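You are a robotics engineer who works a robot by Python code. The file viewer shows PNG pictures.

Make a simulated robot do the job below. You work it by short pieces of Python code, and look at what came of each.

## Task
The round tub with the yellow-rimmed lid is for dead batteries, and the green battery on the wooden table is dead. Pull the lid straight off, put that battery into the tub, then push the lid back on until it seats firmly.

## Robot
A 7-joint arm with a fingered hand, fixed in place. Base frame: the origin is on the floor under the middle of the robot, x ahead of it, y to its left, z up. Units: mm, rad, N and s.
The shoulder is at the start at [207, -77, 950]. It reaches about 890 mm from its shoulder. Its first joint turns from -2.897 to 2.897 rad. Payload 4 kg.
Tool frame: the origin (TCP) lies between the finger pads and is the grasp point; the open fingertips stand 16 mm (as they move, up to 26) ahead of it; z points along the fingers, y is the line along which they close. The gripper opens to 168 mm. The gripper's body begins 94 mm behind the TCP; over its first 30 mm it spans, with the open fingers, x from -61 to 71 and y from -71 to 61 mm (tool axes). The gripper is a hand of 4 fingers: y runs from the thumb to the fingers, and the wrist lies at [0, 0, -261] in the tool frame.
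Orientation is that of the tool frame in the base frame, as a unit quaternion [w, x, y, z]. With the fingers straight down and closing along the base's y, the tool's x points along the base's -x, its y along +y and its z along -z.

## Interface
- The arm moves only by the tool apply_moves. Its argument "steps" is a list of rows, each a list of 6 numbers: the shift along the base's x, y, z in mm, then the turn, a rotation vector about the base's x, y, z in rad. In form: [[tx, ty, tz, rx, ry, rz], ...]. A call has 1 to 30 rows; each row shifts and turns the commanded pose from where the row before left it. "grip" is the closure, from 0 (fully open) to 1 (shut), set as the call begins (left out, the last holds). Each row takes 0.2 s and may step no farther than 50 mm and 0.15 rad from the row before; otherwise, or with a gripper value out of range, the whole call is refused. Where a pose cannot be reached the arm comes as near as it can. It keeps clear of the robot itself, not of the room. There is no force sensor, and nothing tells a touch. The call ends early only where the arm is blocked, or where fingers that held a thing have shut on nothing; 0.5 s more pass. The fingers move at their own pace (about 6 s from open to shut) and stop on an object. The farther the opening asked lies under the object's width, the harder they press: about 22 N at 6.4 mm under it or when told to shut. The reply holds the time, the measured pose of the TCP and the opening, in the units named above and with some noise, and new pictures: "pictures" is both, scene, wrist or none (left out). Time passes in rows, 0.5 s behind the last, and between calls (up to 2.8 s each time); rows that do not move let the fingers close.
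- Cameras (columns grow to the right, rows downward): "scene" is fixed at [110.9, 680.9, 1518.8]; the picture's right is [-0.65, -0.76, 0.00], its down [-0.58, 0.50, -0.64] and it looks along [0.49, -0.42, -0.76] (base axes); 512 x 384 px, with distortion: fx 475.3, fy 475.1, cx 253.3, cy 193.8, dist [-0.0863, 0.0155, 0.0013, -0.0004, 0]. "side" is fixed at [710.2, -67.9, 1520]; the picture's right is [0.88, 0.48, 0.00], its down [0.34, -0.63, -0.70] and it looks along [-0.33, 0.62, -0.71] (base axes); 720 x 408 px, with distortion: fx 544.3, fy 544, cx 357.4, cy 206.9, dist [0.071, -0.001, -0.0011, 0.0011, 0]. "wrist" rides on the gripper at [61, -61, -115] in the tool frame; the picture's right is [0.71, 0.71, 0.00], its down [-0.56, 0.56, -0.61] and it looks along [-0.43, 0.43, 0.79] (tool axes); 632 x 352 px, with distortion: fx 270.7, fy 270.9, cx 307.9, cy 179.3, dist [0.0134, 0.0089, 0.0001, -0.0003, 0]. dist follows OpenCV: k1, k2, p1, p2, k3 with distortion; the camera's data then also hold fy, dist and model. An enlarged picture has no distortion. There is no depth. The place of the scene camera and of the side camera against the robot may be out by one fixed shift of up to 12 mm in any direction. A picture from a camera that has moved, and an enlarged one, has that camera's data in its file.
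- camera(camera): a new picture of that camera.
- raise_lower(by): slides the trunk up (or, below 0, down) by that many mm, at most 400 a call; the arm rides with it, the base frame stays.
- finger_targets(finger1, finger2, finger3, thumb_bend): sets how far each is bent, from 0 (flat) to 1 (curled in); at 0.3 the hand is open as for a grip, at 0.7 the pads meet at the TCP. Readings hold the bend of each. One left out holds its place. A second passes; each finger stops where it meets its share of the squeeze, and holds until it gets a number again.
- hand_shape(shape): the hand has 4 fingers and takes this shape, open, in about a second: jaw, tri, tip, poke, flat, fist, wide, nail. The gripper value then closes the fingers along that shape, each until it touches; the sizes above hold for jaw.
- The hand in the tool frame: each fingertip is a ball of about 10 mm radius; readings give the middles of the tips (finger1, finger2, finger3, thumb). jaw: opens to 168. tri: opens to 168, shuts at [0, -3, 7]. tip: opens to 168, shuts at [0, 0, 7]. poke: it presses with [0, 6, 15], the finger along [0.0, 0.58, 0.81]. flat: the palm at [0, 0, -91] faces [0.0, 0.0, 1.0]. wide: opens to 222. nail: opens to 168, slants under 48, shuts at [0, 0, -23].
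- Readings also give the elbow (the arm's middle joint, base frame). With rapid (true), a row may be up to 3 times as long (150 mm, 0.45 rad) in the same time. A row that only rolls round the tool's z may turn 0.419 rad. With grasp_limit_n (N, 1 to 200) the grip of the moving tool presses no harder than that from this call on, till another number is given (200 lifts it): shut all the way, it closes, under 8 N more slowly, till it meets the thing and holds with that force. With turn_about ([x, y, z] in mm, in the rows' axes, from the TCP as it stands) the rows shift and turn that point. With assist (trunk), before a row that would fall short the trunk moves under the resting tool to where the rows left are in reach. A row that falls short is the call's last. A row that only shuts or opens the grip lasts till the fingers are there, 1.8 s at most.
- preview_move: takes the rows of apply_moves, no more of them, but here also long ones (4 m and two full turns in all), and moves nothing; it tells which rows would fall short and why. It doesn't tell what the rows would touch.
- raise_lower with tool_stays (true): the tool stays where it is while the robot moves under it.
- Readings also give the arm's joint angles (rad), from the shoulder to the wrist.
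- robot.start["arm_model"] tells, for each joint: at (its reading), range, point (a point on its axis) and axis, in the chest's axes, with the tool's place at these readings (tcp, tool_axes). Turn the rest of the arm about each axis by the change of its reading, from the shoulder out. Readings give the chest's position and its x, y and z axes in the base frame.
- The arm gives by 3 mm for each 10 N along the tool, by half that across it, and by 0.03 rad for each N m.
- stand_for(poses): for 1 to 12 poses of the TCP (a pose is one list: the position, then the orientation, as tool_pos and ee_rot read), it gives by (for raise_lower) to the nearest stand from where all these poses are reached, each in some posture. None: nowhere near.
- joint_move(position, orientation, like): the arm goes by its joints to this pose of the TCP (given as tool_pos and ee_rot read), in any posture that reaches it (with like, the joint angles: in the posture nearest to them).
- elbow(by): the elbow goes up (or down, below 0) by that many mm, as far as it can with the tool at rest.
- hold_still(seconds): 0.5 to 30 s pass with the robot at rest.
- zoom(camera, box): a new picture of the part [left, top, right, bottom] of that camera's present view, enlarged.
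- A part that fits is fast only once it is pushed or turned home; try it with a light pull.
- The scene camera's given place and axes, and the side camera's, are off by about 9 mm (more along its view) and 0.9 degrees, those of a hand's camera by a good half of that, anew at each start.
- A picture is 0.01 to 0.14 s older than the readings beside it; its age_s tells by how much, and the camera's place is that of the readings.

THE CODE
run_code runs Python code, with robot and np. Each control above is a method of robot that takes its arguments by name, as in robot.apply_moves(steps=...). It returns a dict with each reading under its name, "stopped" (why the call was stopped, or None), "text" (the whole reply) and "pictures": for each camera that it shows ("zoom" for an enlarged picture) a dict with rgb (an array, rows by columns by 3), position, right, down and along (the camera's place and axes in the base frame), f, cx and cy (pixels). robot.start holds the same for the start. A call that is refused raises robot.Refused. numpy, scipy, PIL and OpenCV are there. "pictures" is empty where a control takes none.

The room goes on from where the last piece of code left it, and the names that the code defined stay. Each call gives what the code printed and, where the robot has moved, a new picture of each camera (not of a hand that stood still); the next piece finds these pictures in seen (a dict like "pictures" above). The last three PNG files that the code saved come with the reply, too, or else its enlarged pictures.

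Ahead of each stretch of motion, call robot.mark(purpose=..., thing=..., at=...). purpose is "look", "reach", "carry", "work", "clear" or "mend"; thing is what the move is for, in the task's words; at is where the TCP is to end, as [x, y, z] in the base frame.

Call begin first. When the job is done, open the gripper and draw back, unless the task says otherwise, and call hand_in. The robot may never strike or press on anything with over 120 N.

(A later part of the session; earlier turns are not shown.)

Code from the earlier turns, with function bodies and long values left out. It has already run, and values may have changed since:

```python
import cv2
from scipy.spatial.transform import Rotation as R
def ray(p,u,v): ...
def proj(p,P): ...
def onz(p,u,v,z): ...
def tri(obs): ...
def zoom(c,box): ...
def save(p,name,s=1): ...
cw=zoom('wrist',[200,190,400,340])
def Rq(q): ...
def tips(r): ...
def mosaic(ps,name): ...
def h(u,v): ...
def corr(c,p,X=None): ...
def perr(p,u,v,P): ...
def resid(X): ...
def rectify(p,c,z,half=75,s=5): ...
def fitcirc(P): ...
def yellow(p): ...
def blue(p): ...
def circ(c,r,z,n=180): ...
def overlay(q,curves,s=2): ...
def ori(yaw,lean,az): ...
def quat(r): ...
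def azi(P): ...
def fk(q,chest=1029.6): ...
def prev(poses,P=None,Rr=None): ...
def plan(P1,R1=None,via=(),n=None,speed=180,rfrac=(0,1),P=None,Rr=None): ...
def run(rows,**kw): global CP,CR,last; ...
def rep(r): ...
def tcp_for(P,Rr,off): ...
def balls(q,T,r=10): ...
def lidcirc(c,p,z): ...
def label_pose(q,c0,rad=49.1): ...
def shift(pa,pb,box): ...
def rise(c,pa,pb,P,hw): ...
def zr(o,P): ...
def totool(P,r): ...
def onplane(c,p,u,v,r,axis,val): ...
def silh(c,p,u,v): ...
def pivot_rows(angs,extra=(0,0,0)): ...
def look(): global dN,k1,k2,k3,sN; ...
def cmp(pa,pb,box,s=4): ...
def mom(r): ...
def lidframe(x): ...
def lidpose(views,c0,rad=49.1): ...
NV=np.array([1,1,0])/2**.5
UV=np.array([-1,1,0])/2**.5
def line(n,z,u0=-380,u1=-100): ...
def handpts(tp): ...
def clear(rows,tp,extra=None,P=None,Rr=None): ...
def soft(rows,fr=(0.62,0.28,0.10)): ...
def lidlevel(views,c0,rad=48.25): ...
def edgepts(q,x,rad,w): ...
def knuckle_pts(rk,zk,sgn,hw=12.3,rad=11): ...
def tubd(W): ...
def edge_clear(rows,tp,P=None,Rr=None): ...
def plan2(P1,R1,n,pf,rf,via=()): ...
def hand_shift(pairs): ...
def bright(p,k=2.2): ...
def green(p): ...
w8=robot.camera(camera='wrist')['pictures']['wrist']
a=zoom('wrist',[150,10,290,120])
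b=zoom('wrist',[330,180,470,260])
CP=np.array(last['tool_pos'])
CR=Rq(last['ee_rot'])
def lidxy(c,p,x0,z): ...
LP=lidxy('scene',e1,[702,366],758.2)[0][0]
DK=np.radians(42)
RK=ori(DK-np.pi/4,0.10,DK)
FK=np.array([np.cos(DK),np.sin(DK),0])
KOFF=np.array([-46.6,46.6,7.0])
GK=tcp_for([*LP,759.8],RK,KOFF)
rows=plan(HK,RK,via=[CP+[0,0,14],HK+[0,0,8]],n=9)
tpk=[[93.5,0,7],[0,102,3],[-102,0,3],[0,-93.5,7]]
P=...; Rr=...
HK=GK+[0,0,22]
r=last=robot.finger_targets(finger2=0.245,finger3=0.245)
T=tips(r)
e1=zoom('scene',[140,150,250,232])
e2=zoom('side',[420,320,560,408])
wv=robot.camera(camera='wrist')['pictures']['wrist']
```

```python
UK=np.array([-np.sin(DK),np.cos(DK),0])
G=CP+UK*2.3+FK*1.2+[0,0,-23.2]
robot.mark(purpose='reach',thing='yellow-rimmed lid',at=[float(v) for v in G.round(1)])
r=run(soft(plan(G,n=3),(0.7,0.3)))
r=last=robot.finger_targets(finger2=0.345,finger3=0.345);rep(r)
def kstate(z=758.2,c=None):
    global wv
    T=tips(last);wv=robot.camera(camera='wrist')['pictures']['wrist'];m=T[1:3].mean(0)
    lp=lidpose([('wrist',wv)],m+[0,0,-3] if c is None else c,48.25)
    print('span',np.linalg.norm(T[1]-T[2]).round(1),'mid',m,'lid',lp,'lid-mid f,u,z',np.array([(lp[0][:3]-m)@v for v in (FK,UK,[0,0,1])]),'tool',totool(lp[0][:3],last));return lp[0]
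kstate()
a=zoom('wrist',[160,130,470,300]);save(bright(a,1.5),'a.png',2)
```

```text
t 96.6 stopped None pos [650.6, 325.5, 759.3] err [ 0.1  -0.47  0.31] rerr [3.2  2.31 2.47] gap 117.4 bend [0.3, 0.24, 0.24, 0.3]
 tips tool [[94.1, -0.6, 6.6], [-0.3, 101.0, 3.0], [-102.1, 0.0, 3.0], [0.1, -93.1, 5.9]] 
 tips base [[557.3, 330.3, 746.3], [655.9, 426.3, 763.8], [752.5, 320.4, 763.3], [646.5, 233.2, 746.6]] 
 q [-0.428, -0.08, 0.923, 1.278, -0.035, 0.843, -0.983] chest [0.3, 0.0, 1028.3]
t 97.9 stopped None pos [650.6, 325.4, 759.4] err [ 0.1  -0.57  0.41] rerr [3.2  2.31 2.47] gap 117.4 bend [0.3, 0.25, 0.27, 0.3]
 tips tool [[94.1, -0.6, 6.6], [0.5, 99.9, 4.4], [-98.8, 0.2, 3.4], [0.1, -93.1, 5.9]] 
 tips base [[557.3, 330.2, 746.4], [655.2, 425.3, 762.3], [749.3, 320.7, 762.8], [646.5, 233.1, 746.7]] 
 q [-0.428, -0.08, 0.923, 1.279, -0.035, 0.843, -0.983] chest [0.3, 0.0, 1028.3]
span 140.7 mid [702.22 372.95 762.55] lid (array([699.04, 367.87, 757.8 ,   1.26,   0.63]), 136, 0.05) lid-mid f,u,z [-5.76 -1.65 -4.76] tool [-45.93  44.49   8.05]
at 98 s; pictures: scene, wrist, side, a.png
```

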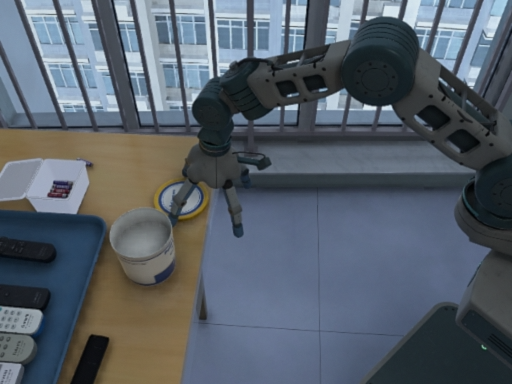

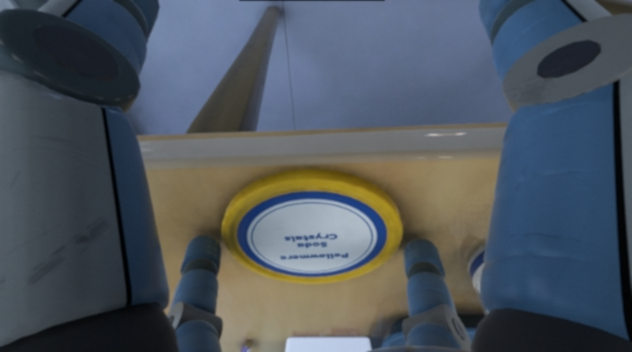

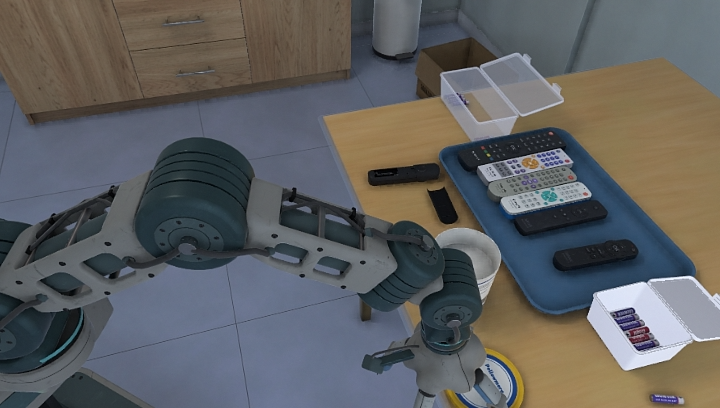

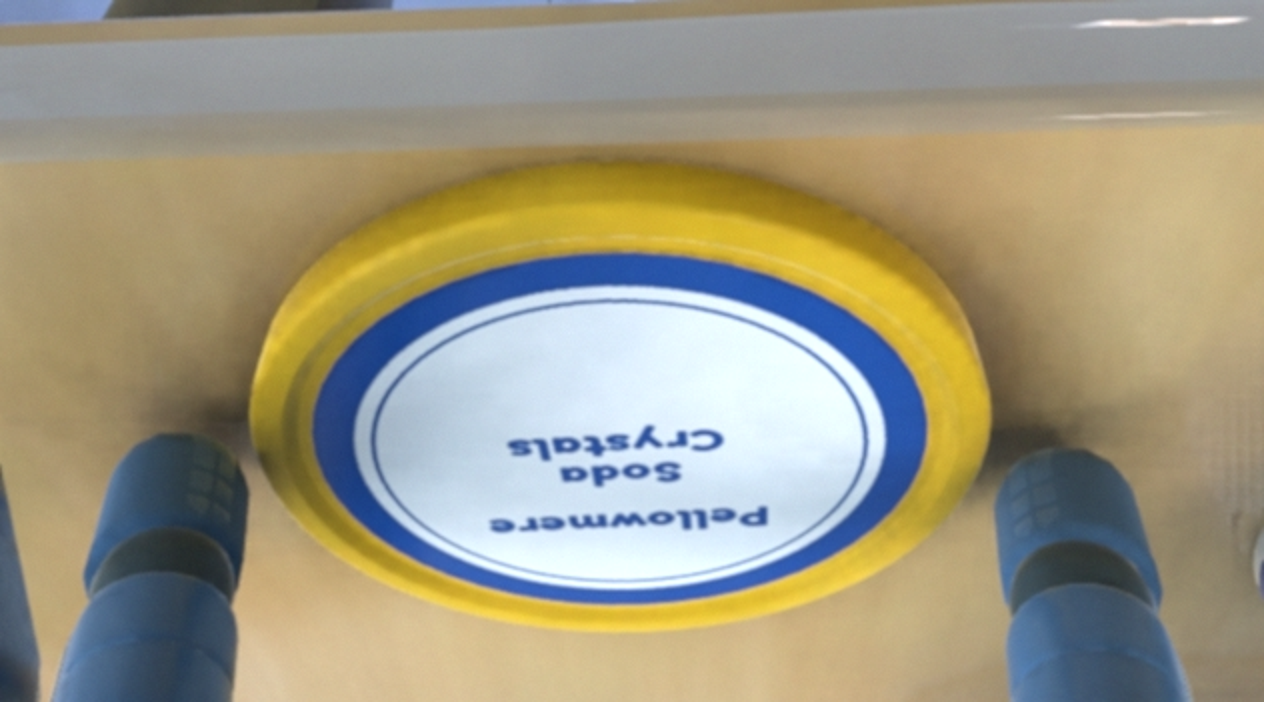

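```python
r=run([[0.8*-UK[0],0.8*-UK[1],2.8,0,0,0]])
r=last=robot.finger_targets(finger2=0.35,finger3=0.35);rep(r)
kstate()
a=zoom('wrist',[160,130,470,300]);save(bright(a,1.5),'a.png',2)
```

```text
t 98.5 stopped None pos [650.9, 322.7, 761.9] err [-0.13 -2.67  0.11] rerr [3.2  2.31 2.47] gap 117.4 bend [0.3, 0.25, 0.29, 0.3]
 tips tool [[94.1, -0.6, 6.6], [0.5, 99.9, 4.4], [-94.4, -0.3, 5.3], [0.1, -93.1, 5.9]] 
 tips base [[557.6, 327.5, 748.9], [655.5, 422.6, 764.8], [745.3, 317.8, 763.0], [646.8, 230.4, 749.2]] 
 q [-0.426, -0.08, 0.916, 1.285, -0.035, 0.845, -0.984] chest [0.3, 0.0, 1028.3]
t 99.4 stopped None pos [650.9, 322.6, 761.9] err [-0.13 -2.77  0.11] rerr [3.2  2.31 2.47] gap 117.4 bend [0.3, 0.25, 0.31, 0.3]
 tips tool [[94.1, -0.6, 6.6], [0.5, 99.9, 4.4], [-92.5, 0.3, 6.5], [0.1, -93.1, 5.9]] 
 tips base [[557.6, 327.4, 748.9], [655.5, 422.5, 764.8], [743.5, 318.5, 761.8], [646.8, 230.3, 749.2]] 
 q [-0.426, -0.08, 0.916, 1.285, -0.035, 0.845, -0.984] chest [0.3, 0.0, 1028.3]
span 136.3 mid [699.5  370.48 763.3 ] lid (array([699.97, 368.3 , 755.98,   2.6 ,   0.9 ]), 137, 0.05) lid-mid f,u,z [-1.1  -1.94 -7.32] tool [-46.09  47.42  12.62]
at 99 s; pictures: scene, wrist, side, a.png
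```

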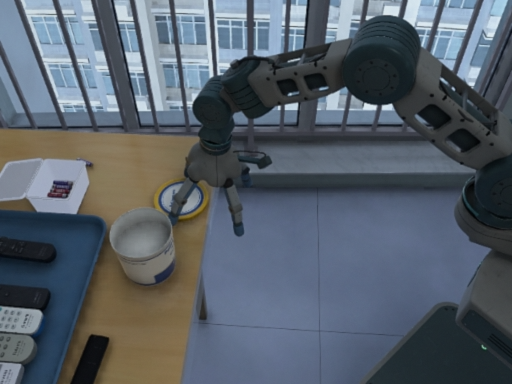

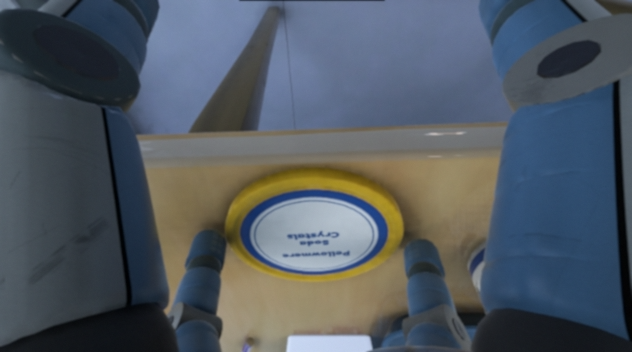

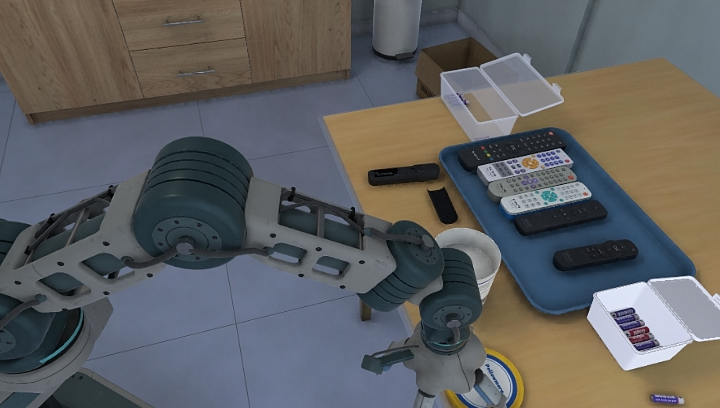

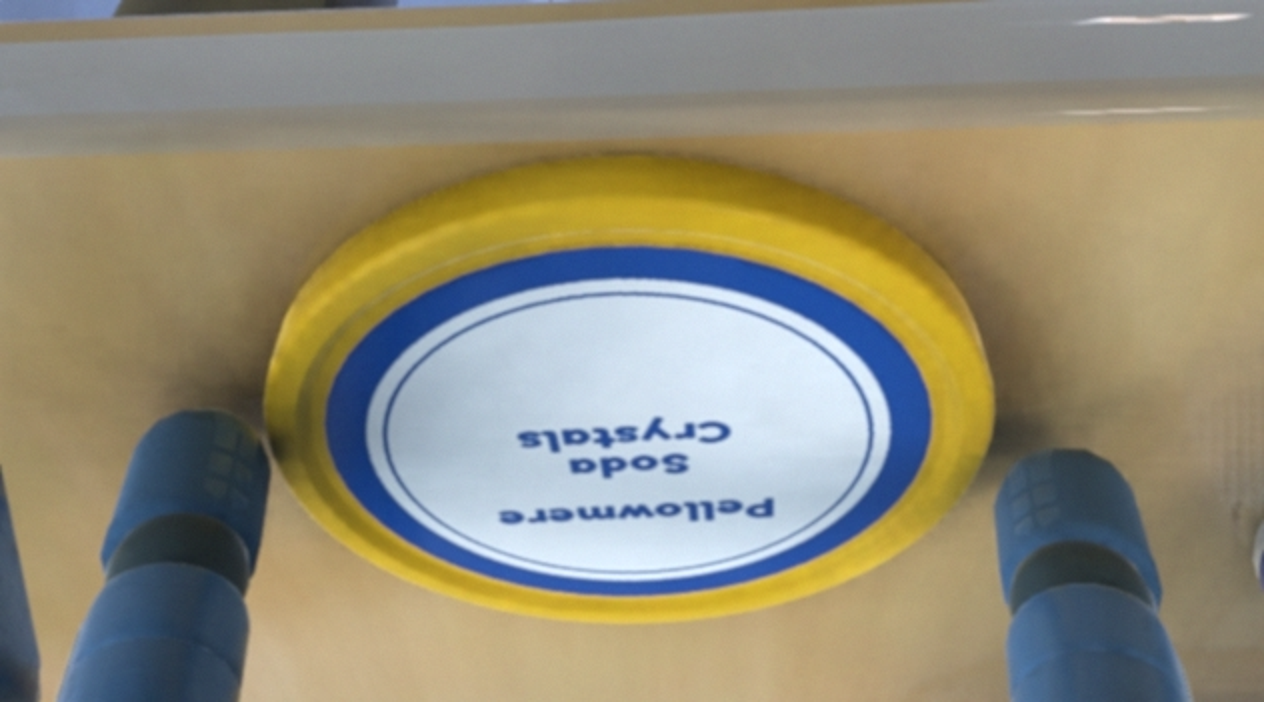

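```python
r=run([[0]*6],grasp_limit_n=200);print(r['shape'])
r=last=robot.finger_targets(finger2=0.30,finger3=0.30);rep(r)
kstate()
a=zoom('wrist',[160,130,470,300]);save(bright(a,1.5),'a.png',2)
```

```text
t 100.1 stopped None pos [651.0, 322.7, 761.9] err [-0.03 -2.67  0.11] rerr [3.2  2.31 2.47] gap 117.4 bend [0.3, 0.28, 0.32, 0.3]
 tips tool [[94.1, -0.6, 6.6], [-0.6, 96.8, 5.3], [-88.9, -0.5, 6.2], [0.1, -93.1, 5.9]] 
 tips base [[557.7, 327.5, 748.9], [656.6, 419.5, 763.8], [740.0, 318.0, 761.8], [646.9, 230.4, 749.2]] 
 q [-0.426, -0.08, 0.916, 1.285, -0.035, 0.845, -0.984] chest [0.3, 0.0, 1028.3]
fingers
t 101.0 stopped None pos [651.3, 322.1, 763.4] err [ 0.27 -3.27  1.61] rerr [ 3.19 -3.54 -1.73] gap 117.4 bend [0.3, 0.29, 0.32, 0.3]
 tips tool [[94.1, -0.6, 6.6], [0.1, 94.7, 6.7], [-87.8, -0.6, 7.8], [0.1, -93.1, 5.9]] 
 tips base [[558.1, 327.3, 749.8], [656.6, 416.9, 763.7], [739.3, 317.1, 762.1], [646.9, 229.8, 750.6]] 
 q [-0.426, -0.08, 0.911, 1.29, -0.038, 0.84, -0.983] chest [-0.0, -0.1, 1028.3]
span 129.7 mid [697.93 366.98 762.91] lid (array([697.11, 368.21, 755.07,   4.83,   1.44]), 137, 0.05) lid-mid f,u,z [ 0.21  1.46 -7.84] tool [-42.38  47.65  15.07]
at 101 s; pictures: scene, wrist, side, a.png
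```

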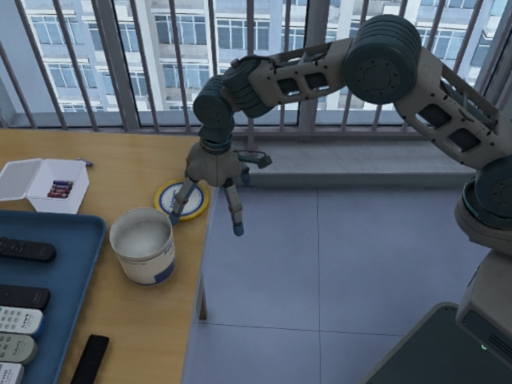

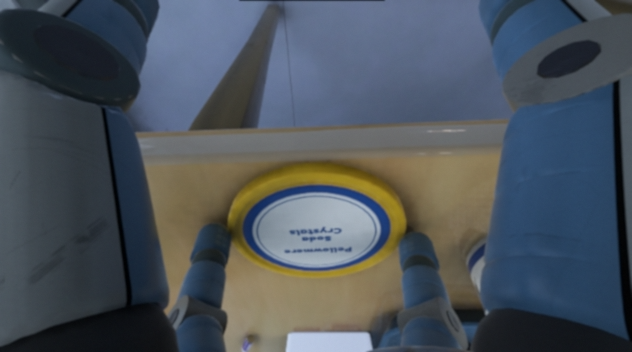

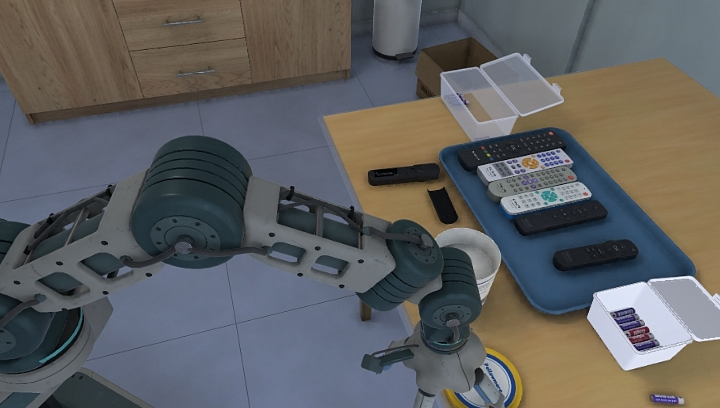

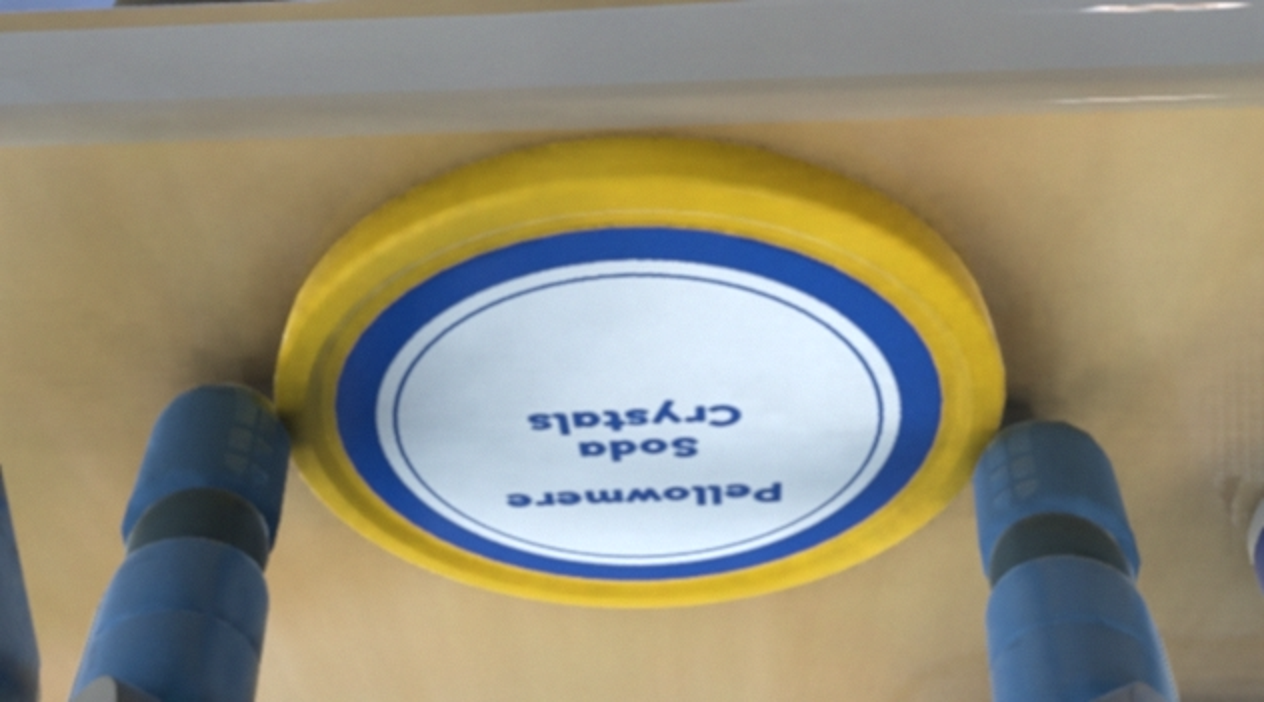

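```python
r=last=robot.finger_targets(finger2=0.345,finger3=0.35);rep(r)
kstate();a=zoom('wrist',[160,130,470,300])
robot.mark(purpose='carry',thing='yellow-rimmed lid',at=[558.0,462.0,865.0])
r=run([[0,0,5,0,0,0],[0,0,6,0,0,0]])
try: kstate()
except Exception as e: kstate(c=[*LP,756])
b=zoom('wrist',[160,130,470,300]);mosaic([bright(a,1.5),bright(b,1.5)],'a.png')
```

```text
t 102.2 stopped None pos [650.8, 323.0, 763.7] err [-0.23 -2.37  1.91] rerr [-0.77  0.49  0.25] gap 117.4 bend [0.3, 0.25, 0.34, 0.3]
 tips tool [[94.1, -0.6, 6.6], [0.2, 100.2, 3.6], [-85.7, -0.4, 6.7], [0.1, -93.1, 5.9]] 
 tips base [[557.5, 328.0, 750.5], [655.8, 423.1, 767.1], [736.6, 318.4, 763.0], [646.5, 230.6, 751.3]] 
 q [-0.426, -0.08, 0.916, 1.283, -0.035, 0.846, -0.984] chest [0.3, 0.0, 1028.3]
span 132.3 mid [696.23 370.73 765.06] lid (array([696.04, 370.8 , 757.44,   1.88,  -0.52]), 138, 0.05) lid-mid f,u,z [-0.1   0.18 -7.62] tool [-42.02  49.43  12.72]
t 103.2 stopped None pos [651.3, 323.8, 773.6] err [ 0.27 -1.57  0.81] rerr [-0.77  0.49  0.25] gap 117.4 bend [0.3, 0.24, 0.35, 0.3]
 tips tool [[94.1, -0.6, 6.6], [0.0, 101.0, 2.1], [-81.6, 0.6, 6.8], [0.1, -93.1, 5.9]] 
 tips base [[558.0, 328.8, 760.4], [656.5, 424.6, 778.6], [733.1, 320.4, 772.6], [647.0, 231.4, 761.2]] 
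 q [-0.428, -0.082, 0.895, 1.278, -0.035, 0.869, -0.981] chest [0.1, 0.0, 1028.3]
span 129.5 mid [694.78 372.49 775.58] lid (array([692.72, 372.36, 756.53,   3.1 ,  -0.11]), 142, 0.05) lid-mid f,u,z [ -1.62   1.28 -19.05] tool [-37.42  49.24  23.25]
at 103 s; pictures: scene, wrist, side, a.png
```

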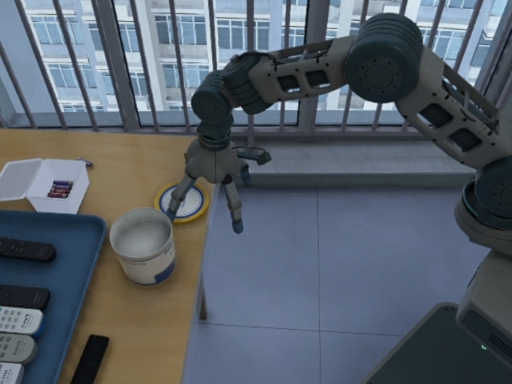

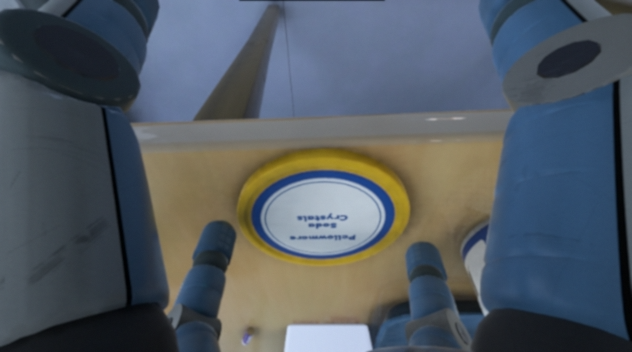

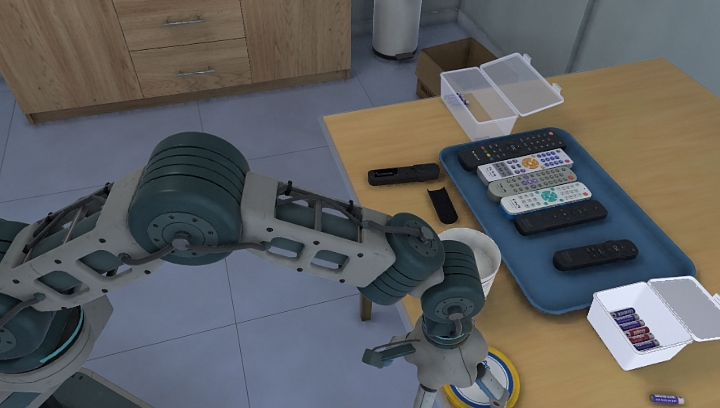

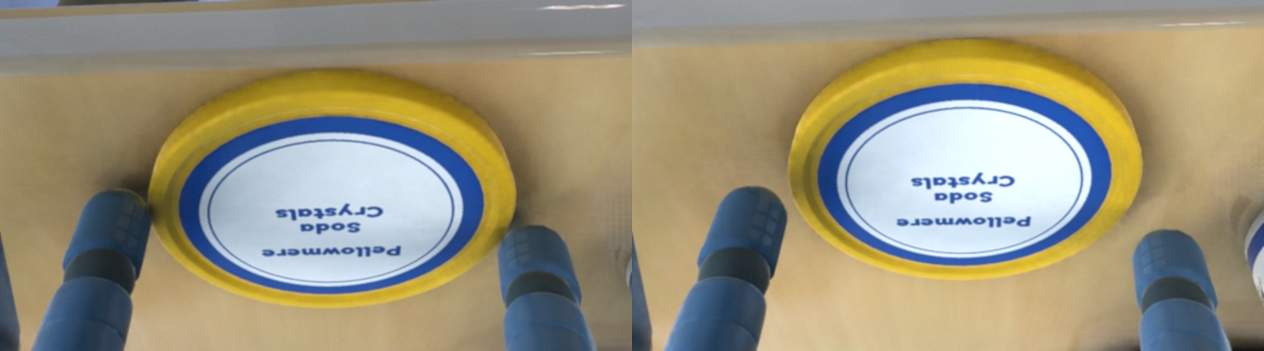

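```python
e1=zoom('scene',[140,165,230,232]);LP=lidxy('scene',e1,[693,372],758.2)[0][0];ln,lu=LP@NV[:2],LP@UV[:2];print(LP,ln,lu)
D45=np.pi/4
def nuz(n,u,z): return NV*n+UV*u+[0,0,z]
F3=[-93.8,0,6.5];tpj=[[93.5,0,6.5],[0,93.5,6.5],F3,[0,-93.5,6.5]]
Ra=ori(D45,0.025,D45);Rb=ori(D45,-0.05,D45)
A=tcp_for(nuz(ln+71,lu,766.0),Ra,F3);B=tcp_for(nuz(717+66,lu,763.6),Rb,F3)
rowsA=plan2(A,Ra,13,(0,1),(0.05,0.8),via=[CP+[0,0,30],A+[-3,-3,40],A+[0,0,22]])
rowsB=plan(B,Rb,P=A,Rr=Ra,n=7,rfrac=(0.1,0.7))
P=CP.copy();Rr=CR
for r_ in rowsA+rowsB:
    P=P+r_[:3];Rr=R.from_rotvec(r_[3:])*Rr;W=P+Rr.apply(tpj);print(W[:,2].round(),(W@NV).round(),np.linalg.norm(W[:,:2]-LP,axis=1).round(),round(np.linalg.norm((P+Rr.apply([0,0,-261]))[:2]-[60,0])))
print(clear(rowsA+rowsB,tpj),np.linalg.norm(np.array(rowsA)[:,3:],axis=1).max())
print(robot.preview_move(steps=rowsA+rowsB)['text'])
```

```text
[693.48 371.62] 753.1377835734268 -227.58848948118586
[763. 776. 776. 763.] [628. 759. 755. 623.] [142.  62.  71. 146.] 650
[768. 780. 781. 768.] [624. 756. 760. 629.] [143.  66.  67. 143.] 652
[773. 785. 786. 775.] [621. 752. 767. 636.] [143.  71.  62. 139.] 656
[779. 789. 791. 781.] [619. 748. 776. 647.] [142.  77.  58. 133.] 662
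[784. 793. 795. 786.] [620. 745. 786. 660.] [140.  82.  55. 126.] 669
[787. 795. 797. 790.] [622. 743. 797. 676.] [135.  86.  56. 118.] 678
[788. 794. 797. 791.] [627. 742. 807. 692.] [129.  90.  60. 110.] 687
[785. 790. 793. 788.] [631. 739. 816. 707.] [123.  93.  65. 103.] 695
[780. 784. 786. 783.] [634. 736. 821. 719.] [119.  95.  68.  99.] 701
[775. 777. 780. 777.] [636. 731. 823. 727.] [117.  96.  70.  97.] 704
[769. 772. 774. 772.] [637. 730. 824. 730.] [117.  96.  71.  96.] 706
[765. 767. 769. 767.] [637. 730. 824. 730.] [116.  96.  71.  96.] 706
[761. 764. 766. 764.] [637. 730. 824. 730.] [116.  96.  71.  96.] 706
[762. 764. 766. 764.] [633. 727. 820. 727.] [120.  97.  67.  97.] 702
[764. 765. 765. 765.] [627. 721. 814. 721.] [126.  99.  61.  99.] 701
[767. 766. 764. 766.] [620. 714. 807. 714.] [133. 102.  54. 102.] 700
[770. 766. 763. 766.] [613. 706. 800. 706.] [141. 105.  47. 105.] 698
[772. 767. 763. 767.] [606. 699. 793. 699.] [148. 108.  40. 108.] 695
[773. 768. 763. 768.] [600. 693. 787. 693.] [153. 111.  34. 111.] 689
[773. 768. 764. 768.] [596. 689. 783. 689.] [157. 113.  30. 113.] 686
[39, 35, 32, 28, 24, 22, 20, 19, 20, 22, 24, 25, 25, 26, 29, 34, 39, 45, 50, 54] 0.10330633721950408
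every row is in reach
fingertips at the last pose, as now bent (base frame): [[582.0, 259.0, 773.0], [577.0, 397.0, 774.0], [707.0, 384.0, 764.0], [714.0, 260.0, 769.0]]
at 103 s; pictures: scene, wrist, side, 350_zoom.png
```

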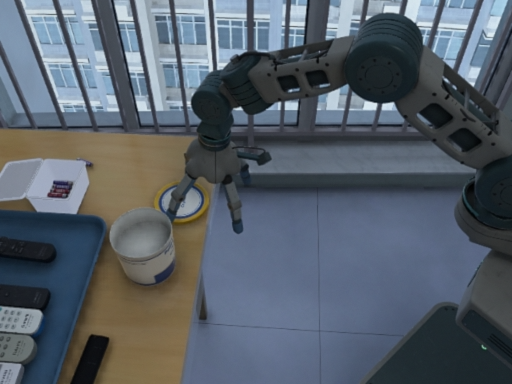

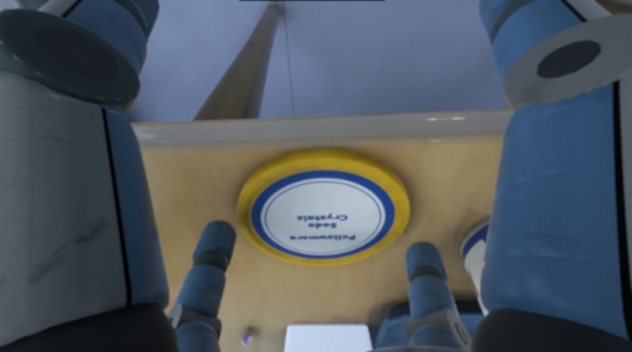

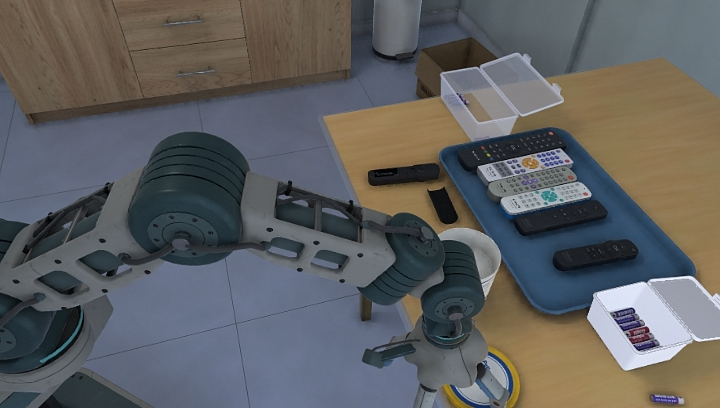

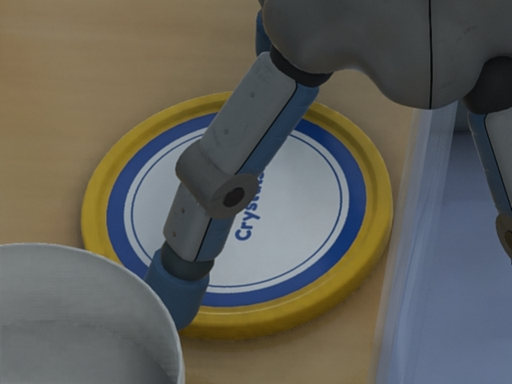

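```python
robot.mark(purpose='mend',thing='yellow-rimmed lid',at=[float(v) for v in B.round(1)])
r=run(rowsA+rowsB[:3],grip=0.0);print(r['shape'])
def lidnow(guess):
    global e1,e2,wv
    e1=zoom('scene',[140,155,260,245]);e2=zoom('side',[400,330,540,408]);wv=robot.camera(camera='wrist')['pictures']['wrist']
    out=None
    try:
        w=lidpose([('wrist',wv)],guess,48.25);print('wrist',w,'n,u',w[0][:3]@NV,w[0][:3]@UV);g=np.r_[w[0][:3]+[0,0,2],w[0][3:]/1000]
    except Exception as e: print('wrist fail');g=guess
    try:
        f=lidpose([('scene',e1),('side',e2)],g,48.25);print('fixed',f,'n,u',f[0][:3]@NV,f[0][:3]@UV);out=f[0]
    except Exception as e: print('fixed fail')
    T=tips(last);print('tips n',(T@NV).round(1),'u',(T@UV).round(1),'z',T[:,2].round(1))
    mosaic([e1,e2],'a.png');return out
lp=lidnow(nuz(742,lu,758))
```

```text
t 106.7 stopped None pos [665.6, 343.2, 774.2] err [ 0.08 -0.46  2.15] rerr [-2.31 -1.62  3.13] gap 167.9 bend [0.3, 0.3, 0.3, 0.3]
 tips tool [[94.1, -0.6, 6.6], [0.4, 94.3, 5.3], [-94.5, 0.1, 7.2], [0.1, -93.1, 5.9]] 
 tips base [[599.6, 276.0, 768.9], [598.4, 409.3, 768.6], [732.1, 410.2, 765.7], [731.5, 277.4, 768.6]] 
 q [-0.401, -0.152, 1.15, 0.791, 0.014, 1.213, -1.819] chest [0.2, -0.1, 1028.3]
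jaw
wrist (array([684.  , 362.47, 757.36,   0.63,   1.11]), 180, 0.04) n,u 739.9689292559675 -227.3553138684283
fixed (array([683.26, 361.64, 758.38,  -0.88,  -2.31]), 217, 0.13) n,u 738.8559598428602 -227.41483412544773
tips n [619.1 712.6 807.7 713.4] u [-228.9 -133.7 -227.6 -321.1] z [768.9 768.6 765.7 768.6]
at 107 s; pictures: scene, wrist, side, a.png
```

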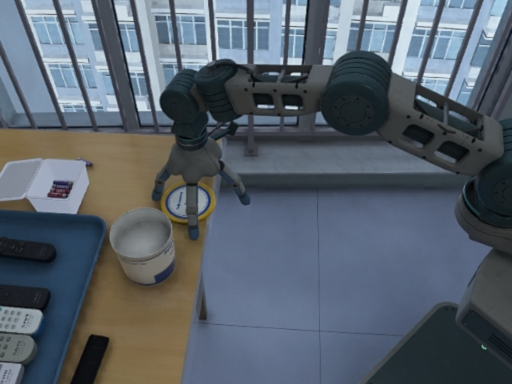

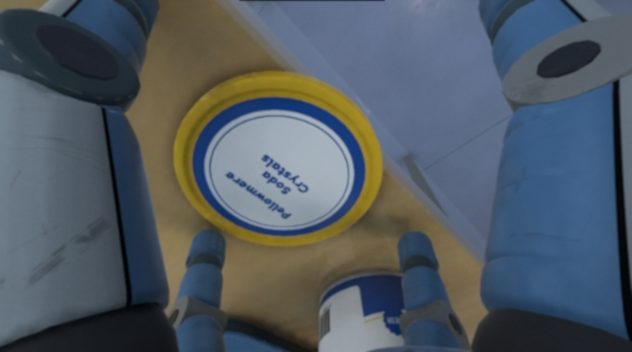

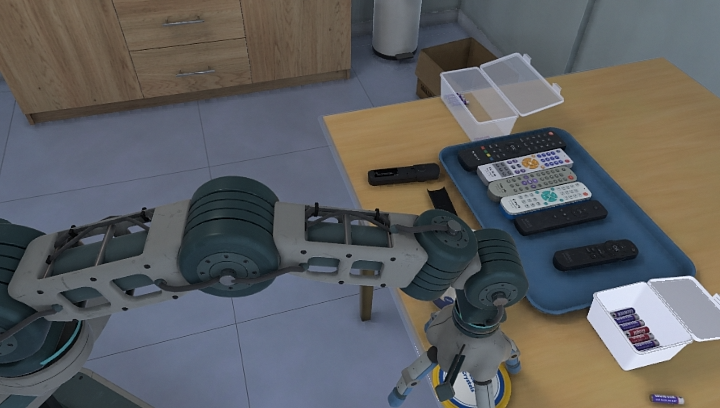

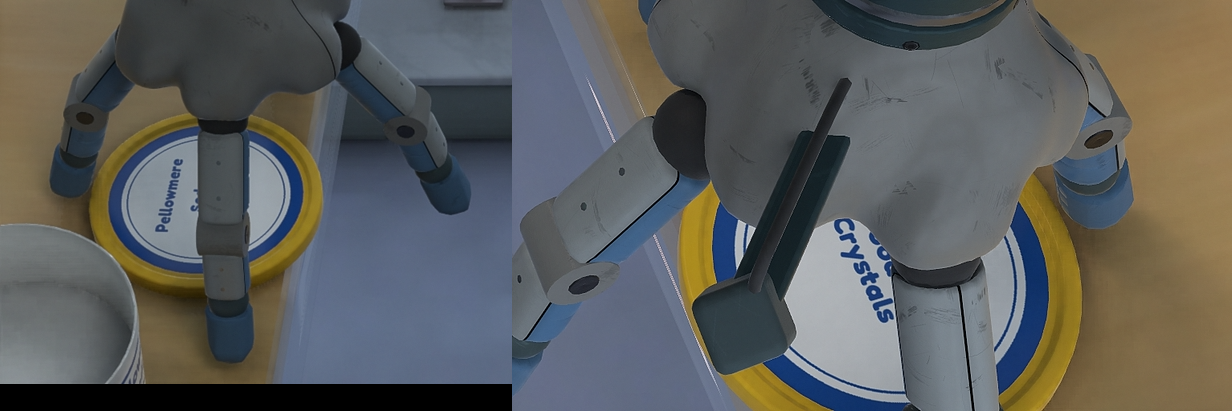

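```python
ws=zoom('wrist',[200,0,460,200])
save(bright(e1,1.3),'a.png',2);save(bright(e2,1.3),'b.png',2);save(bright(ws,1.4),'c.png',2)
```

```text
at 107 s; pictures: a.png, b.png, c.png
```

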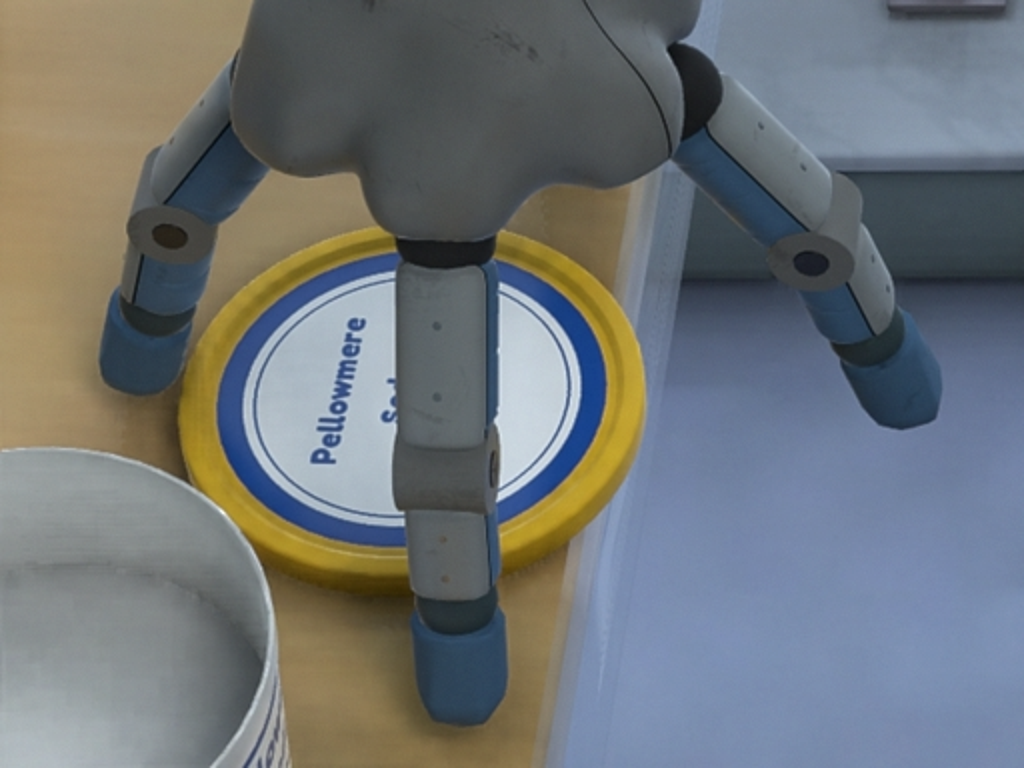

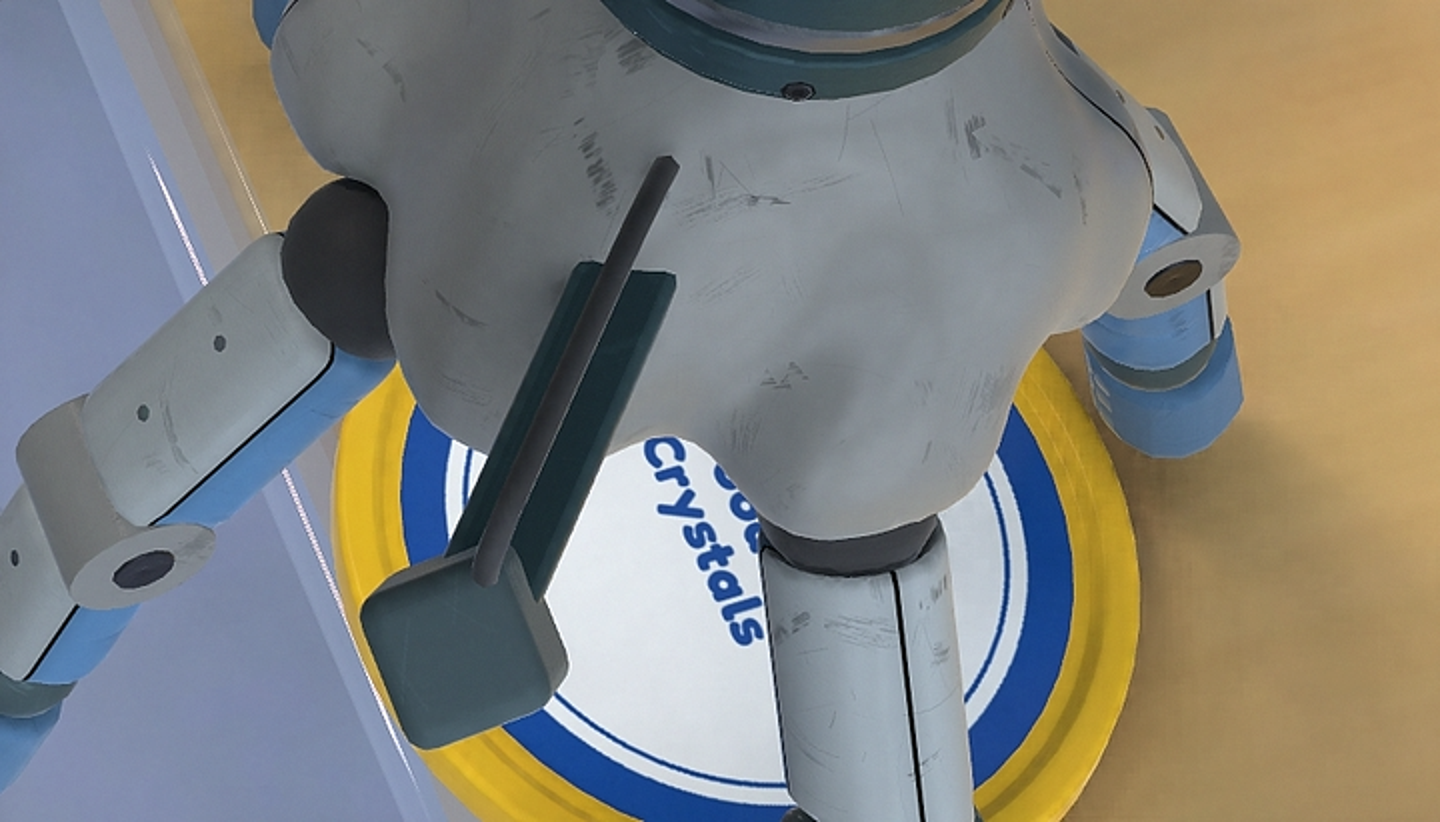

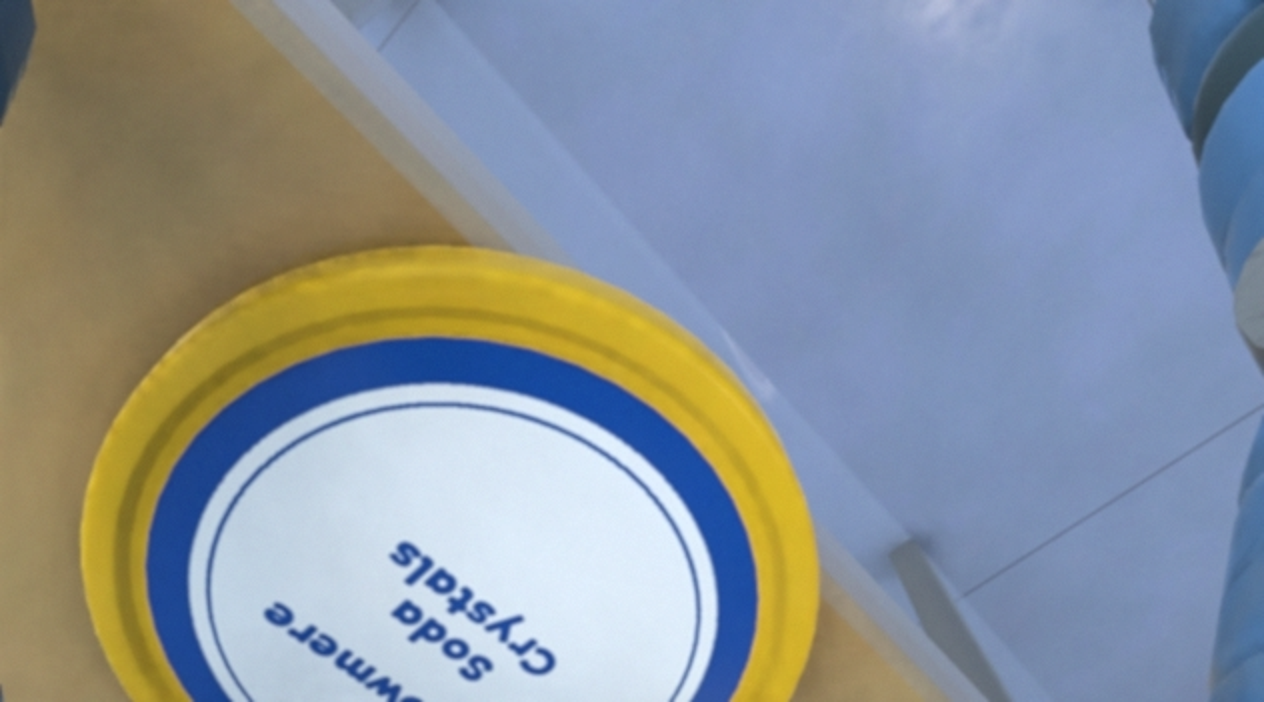

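```python
def strip(c,p,u0,u1,z=750.1,s=14):
    q=corr(c,p);N,U=np.meshgrid(np.arange(665,705,1/s),np.linspace(u0,u1,120))
    uv=proj(q,N.ravel()[:,None]*NV+U.ravel()[:,None]*UV+[0,0,z]).astype(np.float32)
    im=cv2.remap(np.asarray(p['rgb']),uv[:,0].reshape(N.shape),uv[:,1].reshape(N.shape),cv2.INTER_LINEAR).astype(float)
    im=np.clip((im-im.mean())*3+130,0,255).astype(np.uint8)
    for n in range(670,705,5): cv2.line(im,((n-665)*s,0),((n-665)*s,12),(255,0,0),1);cv2.putText(im,str(n),((n-665)*s-14,26),0,0.4,(255,0,0))
    print(c,'cam n,z',round(q['position']@NV),round(q['position'][2]));return im
save(np.concatenate([strip('scene',e1,-150,-120),strip('side',e2,-160,-135),strip('wrist',ws,-290,-265,749.1),strip('wrist',b,-260,-200,748.6),strip('wrist',cw,-260,-200)],0),'a.png',2)
```

```text
scene cam n,z 556 1524
side cam n,z 450 1521
wrist cam n,z 663 880
wrist cam n,z 603 870
wrist cam n,z 283 1174
at 107 s; pictures: a.png
```

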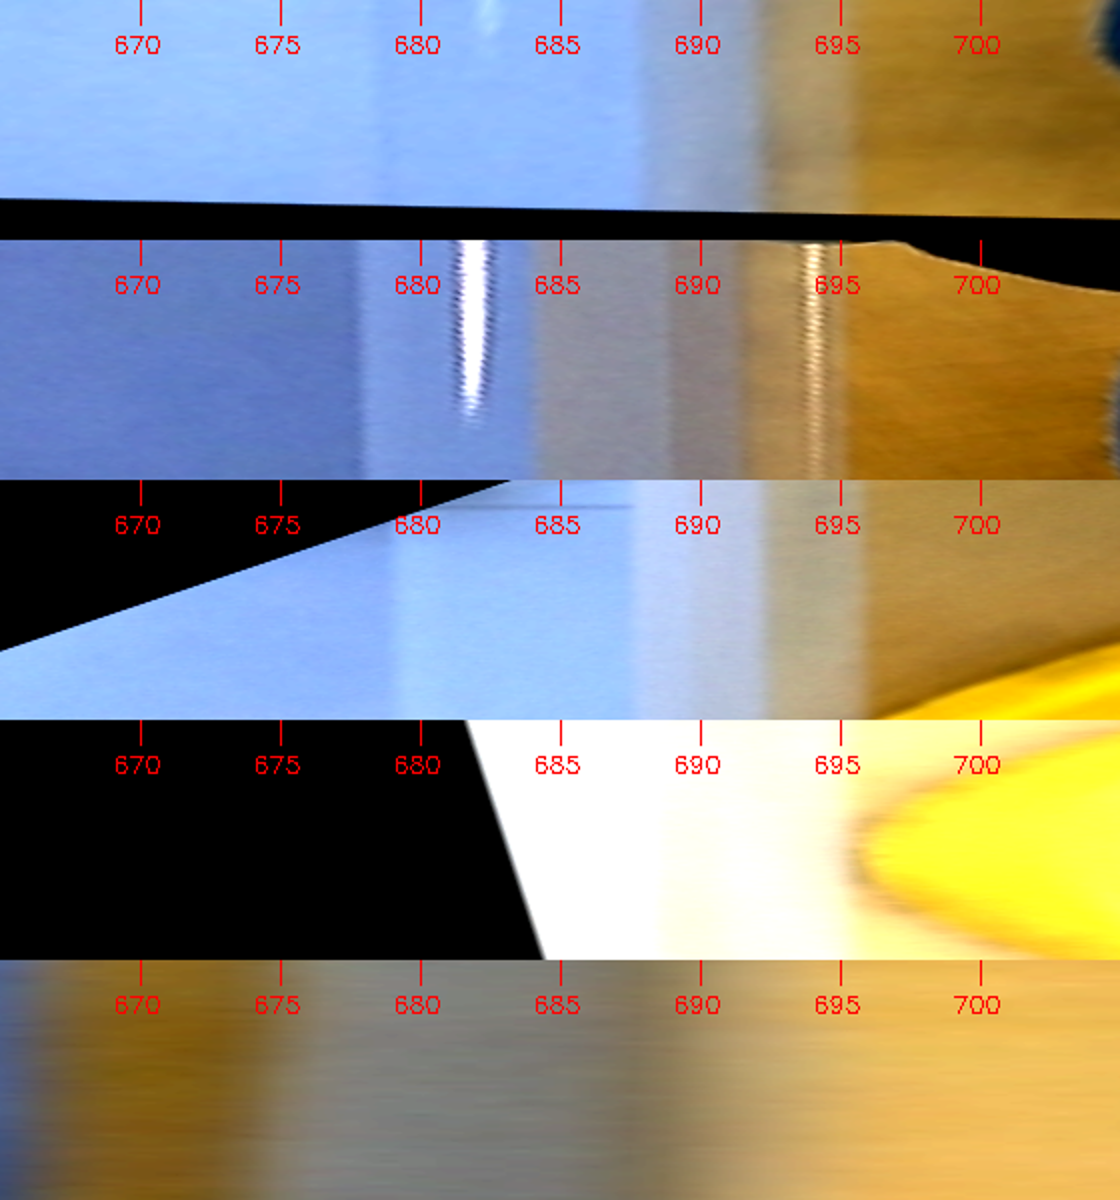

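```python
robot.mark(purpose='mend',thing='yellow-rimmed lid',at=[float(v) for v in (CP-NV*34).round(1)])
r=run([[float(v) for v in np.r_[-NV*d,0,0,0]] for d in (3,5,6,6,5,3.5,2.5,1.5,1)])
lp=lidnow(nuz(706,lu,758))
```

```text
t 108.8 stopped None pos [642.0, 319.4, 773.3] err [ 0.17 -0.57  1.25] rerr [-2.29 -1.62  4.97] gap 167.9 bend [0.3, 0.3, 0.3, 0.3]
 tips tool [[94.1, -0.6, 6.6], [0.4, 94.3, 5.3], [-94.5, 0.1, 7.2], [0.1, -93.1, 5.9]] 
 tips base [[576.2, 252.0, 768.0], [574.7, 385.4, 767.7], [708.4, 386.5, 764.8], [708.0, 253.8, 767.7]] 
 q [-0.339, -0.222, 0.986, 1.103, 0.01, 1.065, -1.81] chest [0.3, 0.0, 1028.3]
wrist (array([662.48, 338.89, 757.46,   0.06,  -0.03]), 180, 0.04) n,u 708.0818752372834 -228.81223182383678
fixed (array([661.09, 339.23, 758.41,  -0.53,  -0.5 ]), 200, 0.12) n,u 707.332619346246 -227.58838127857277
tips n [585.6 678.9 774.2 680.1] u [-229.2 -133.8 -227.6 -321.2] z [768.  767.7 764.8 767.7]
at 109 s; pictures: scene, wrist, side, a.png
```

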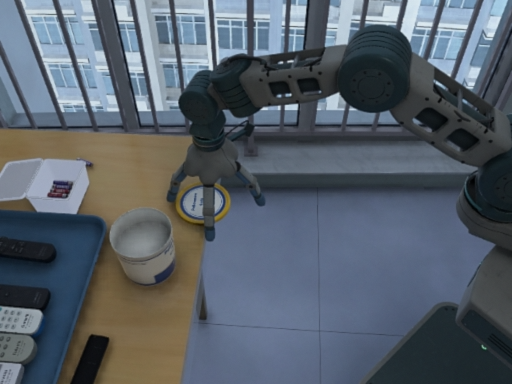

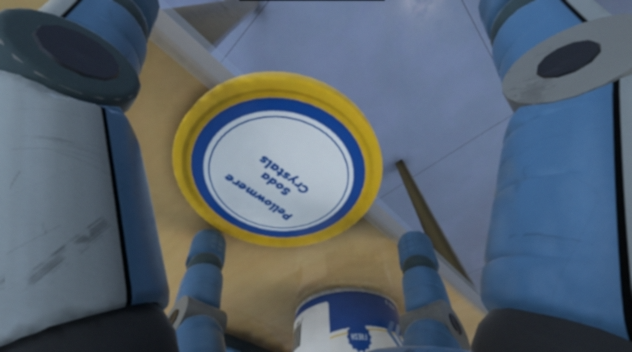

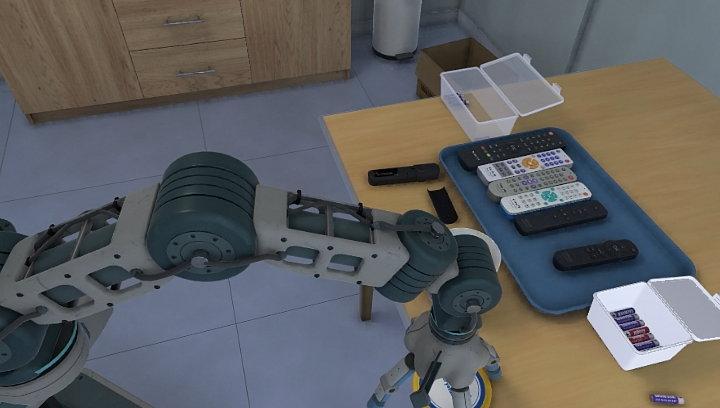

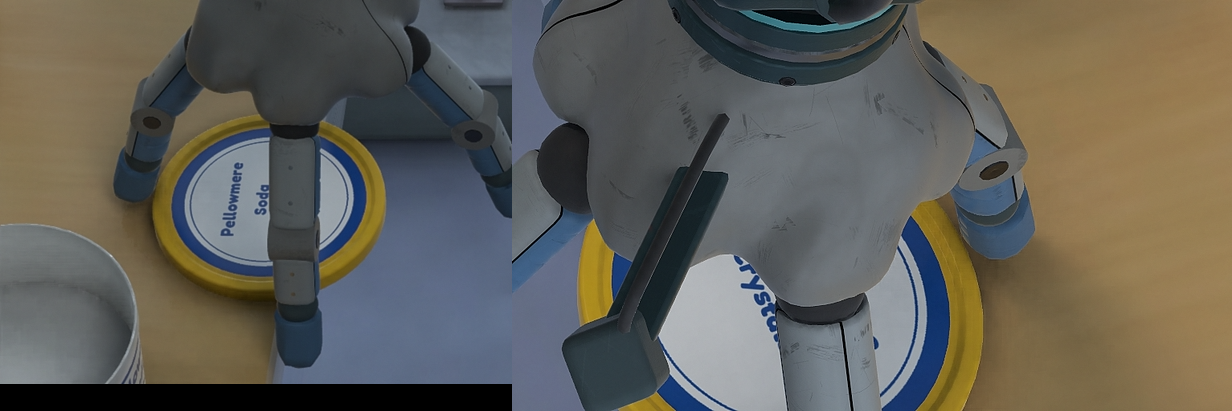

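```python
r=run([[float(v) for v in np.r_[-NV*d,0,0,0]] for d in (1.5,1.7,1.1)])
RD=ori(D45,0.15,D45);GD=tcp_for(nuz(682.3,-227.6,756.0),RD,[0,0,6.5])
robot.mark(purpose='reach',thing='yellow-rimmed lid',at=[float(v) for v in GD.round(1)])
robot.hand_shape(shape='tip')
r=run(plan(GD,RD,via=[CP+NV*4+[0,0,-2]],n=9,rfrac=(0,0.8)),grip=0.29)
lp=lidnow(nuz(703,lu,758))
```

```text
t 109.8 stopped None pos [638.2, 315.8, 772.2] err [-0.59 -1.13  0.15] rerr [-2.29 -1.62  4.97] gap 167.9 bend [0.3, 0.3, 0.3, 0.3]
 tips tool [[94.1, -0.6, 6.6], [0.4, 94.3, 5.3], [-94.5, 0.1, 7.2], [0.1, -93.1, 5.9]] 
 tips base [[572.4, 248.4, 766.9], [570.9, 381.8, 766.6], [704.6, 382.9, 763.7], [704.2, 250.2, 766.6]] 
 q [-0.33, -0.232, 0.963, 1.147, 0.01, 1.045, -1.81] chest [0.3, 0.0, 1028.3]
t 113.0 stopped None pos [642.3, 318.4, 764.7] err [-0.41 -2.43  2.27] rerr [-2.31 -2.51 -3.79] gap 121.2 bend [0.04, 0.41, 0.05, 0.41]
 tips tool [[124.2, -0.4, -12.9], [-0.3, 70.3, 5.4], [-123.2, 0.1, -12.1], [-0.5, -69.6, 7.4]] 
 tips base [[554.1, 230.2, 758.9], [593.6, 369.1, 759.2], [727.3, 403.1, 795.1], [692.5, 270.1, 757.7]] 
 q [-0.269, -0.286, 0.853, 1.396, -0.042, 0.747, -1.77] chest [-0.8, -0.1, 1029.4]
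wrist (array([661.14, 334.29, 757.45,  -0.89,  -0.96]), 180, 0.04) n,u 703.8763122875127 -231.1188104878431
fixed (array([659.79, 334.64, 758.26,  -1.41,   0.13]), 199, 0.13) n,u 703.1689039350629 -229.9164004465598
tips n [554.6 680.7 799.3 680.7] u [-229.  -158.8 -229.3 -298.7] z [758.9 759.2 795.1 757.7]
at 113 s; pictures: scene, wrist, side, a.png
```

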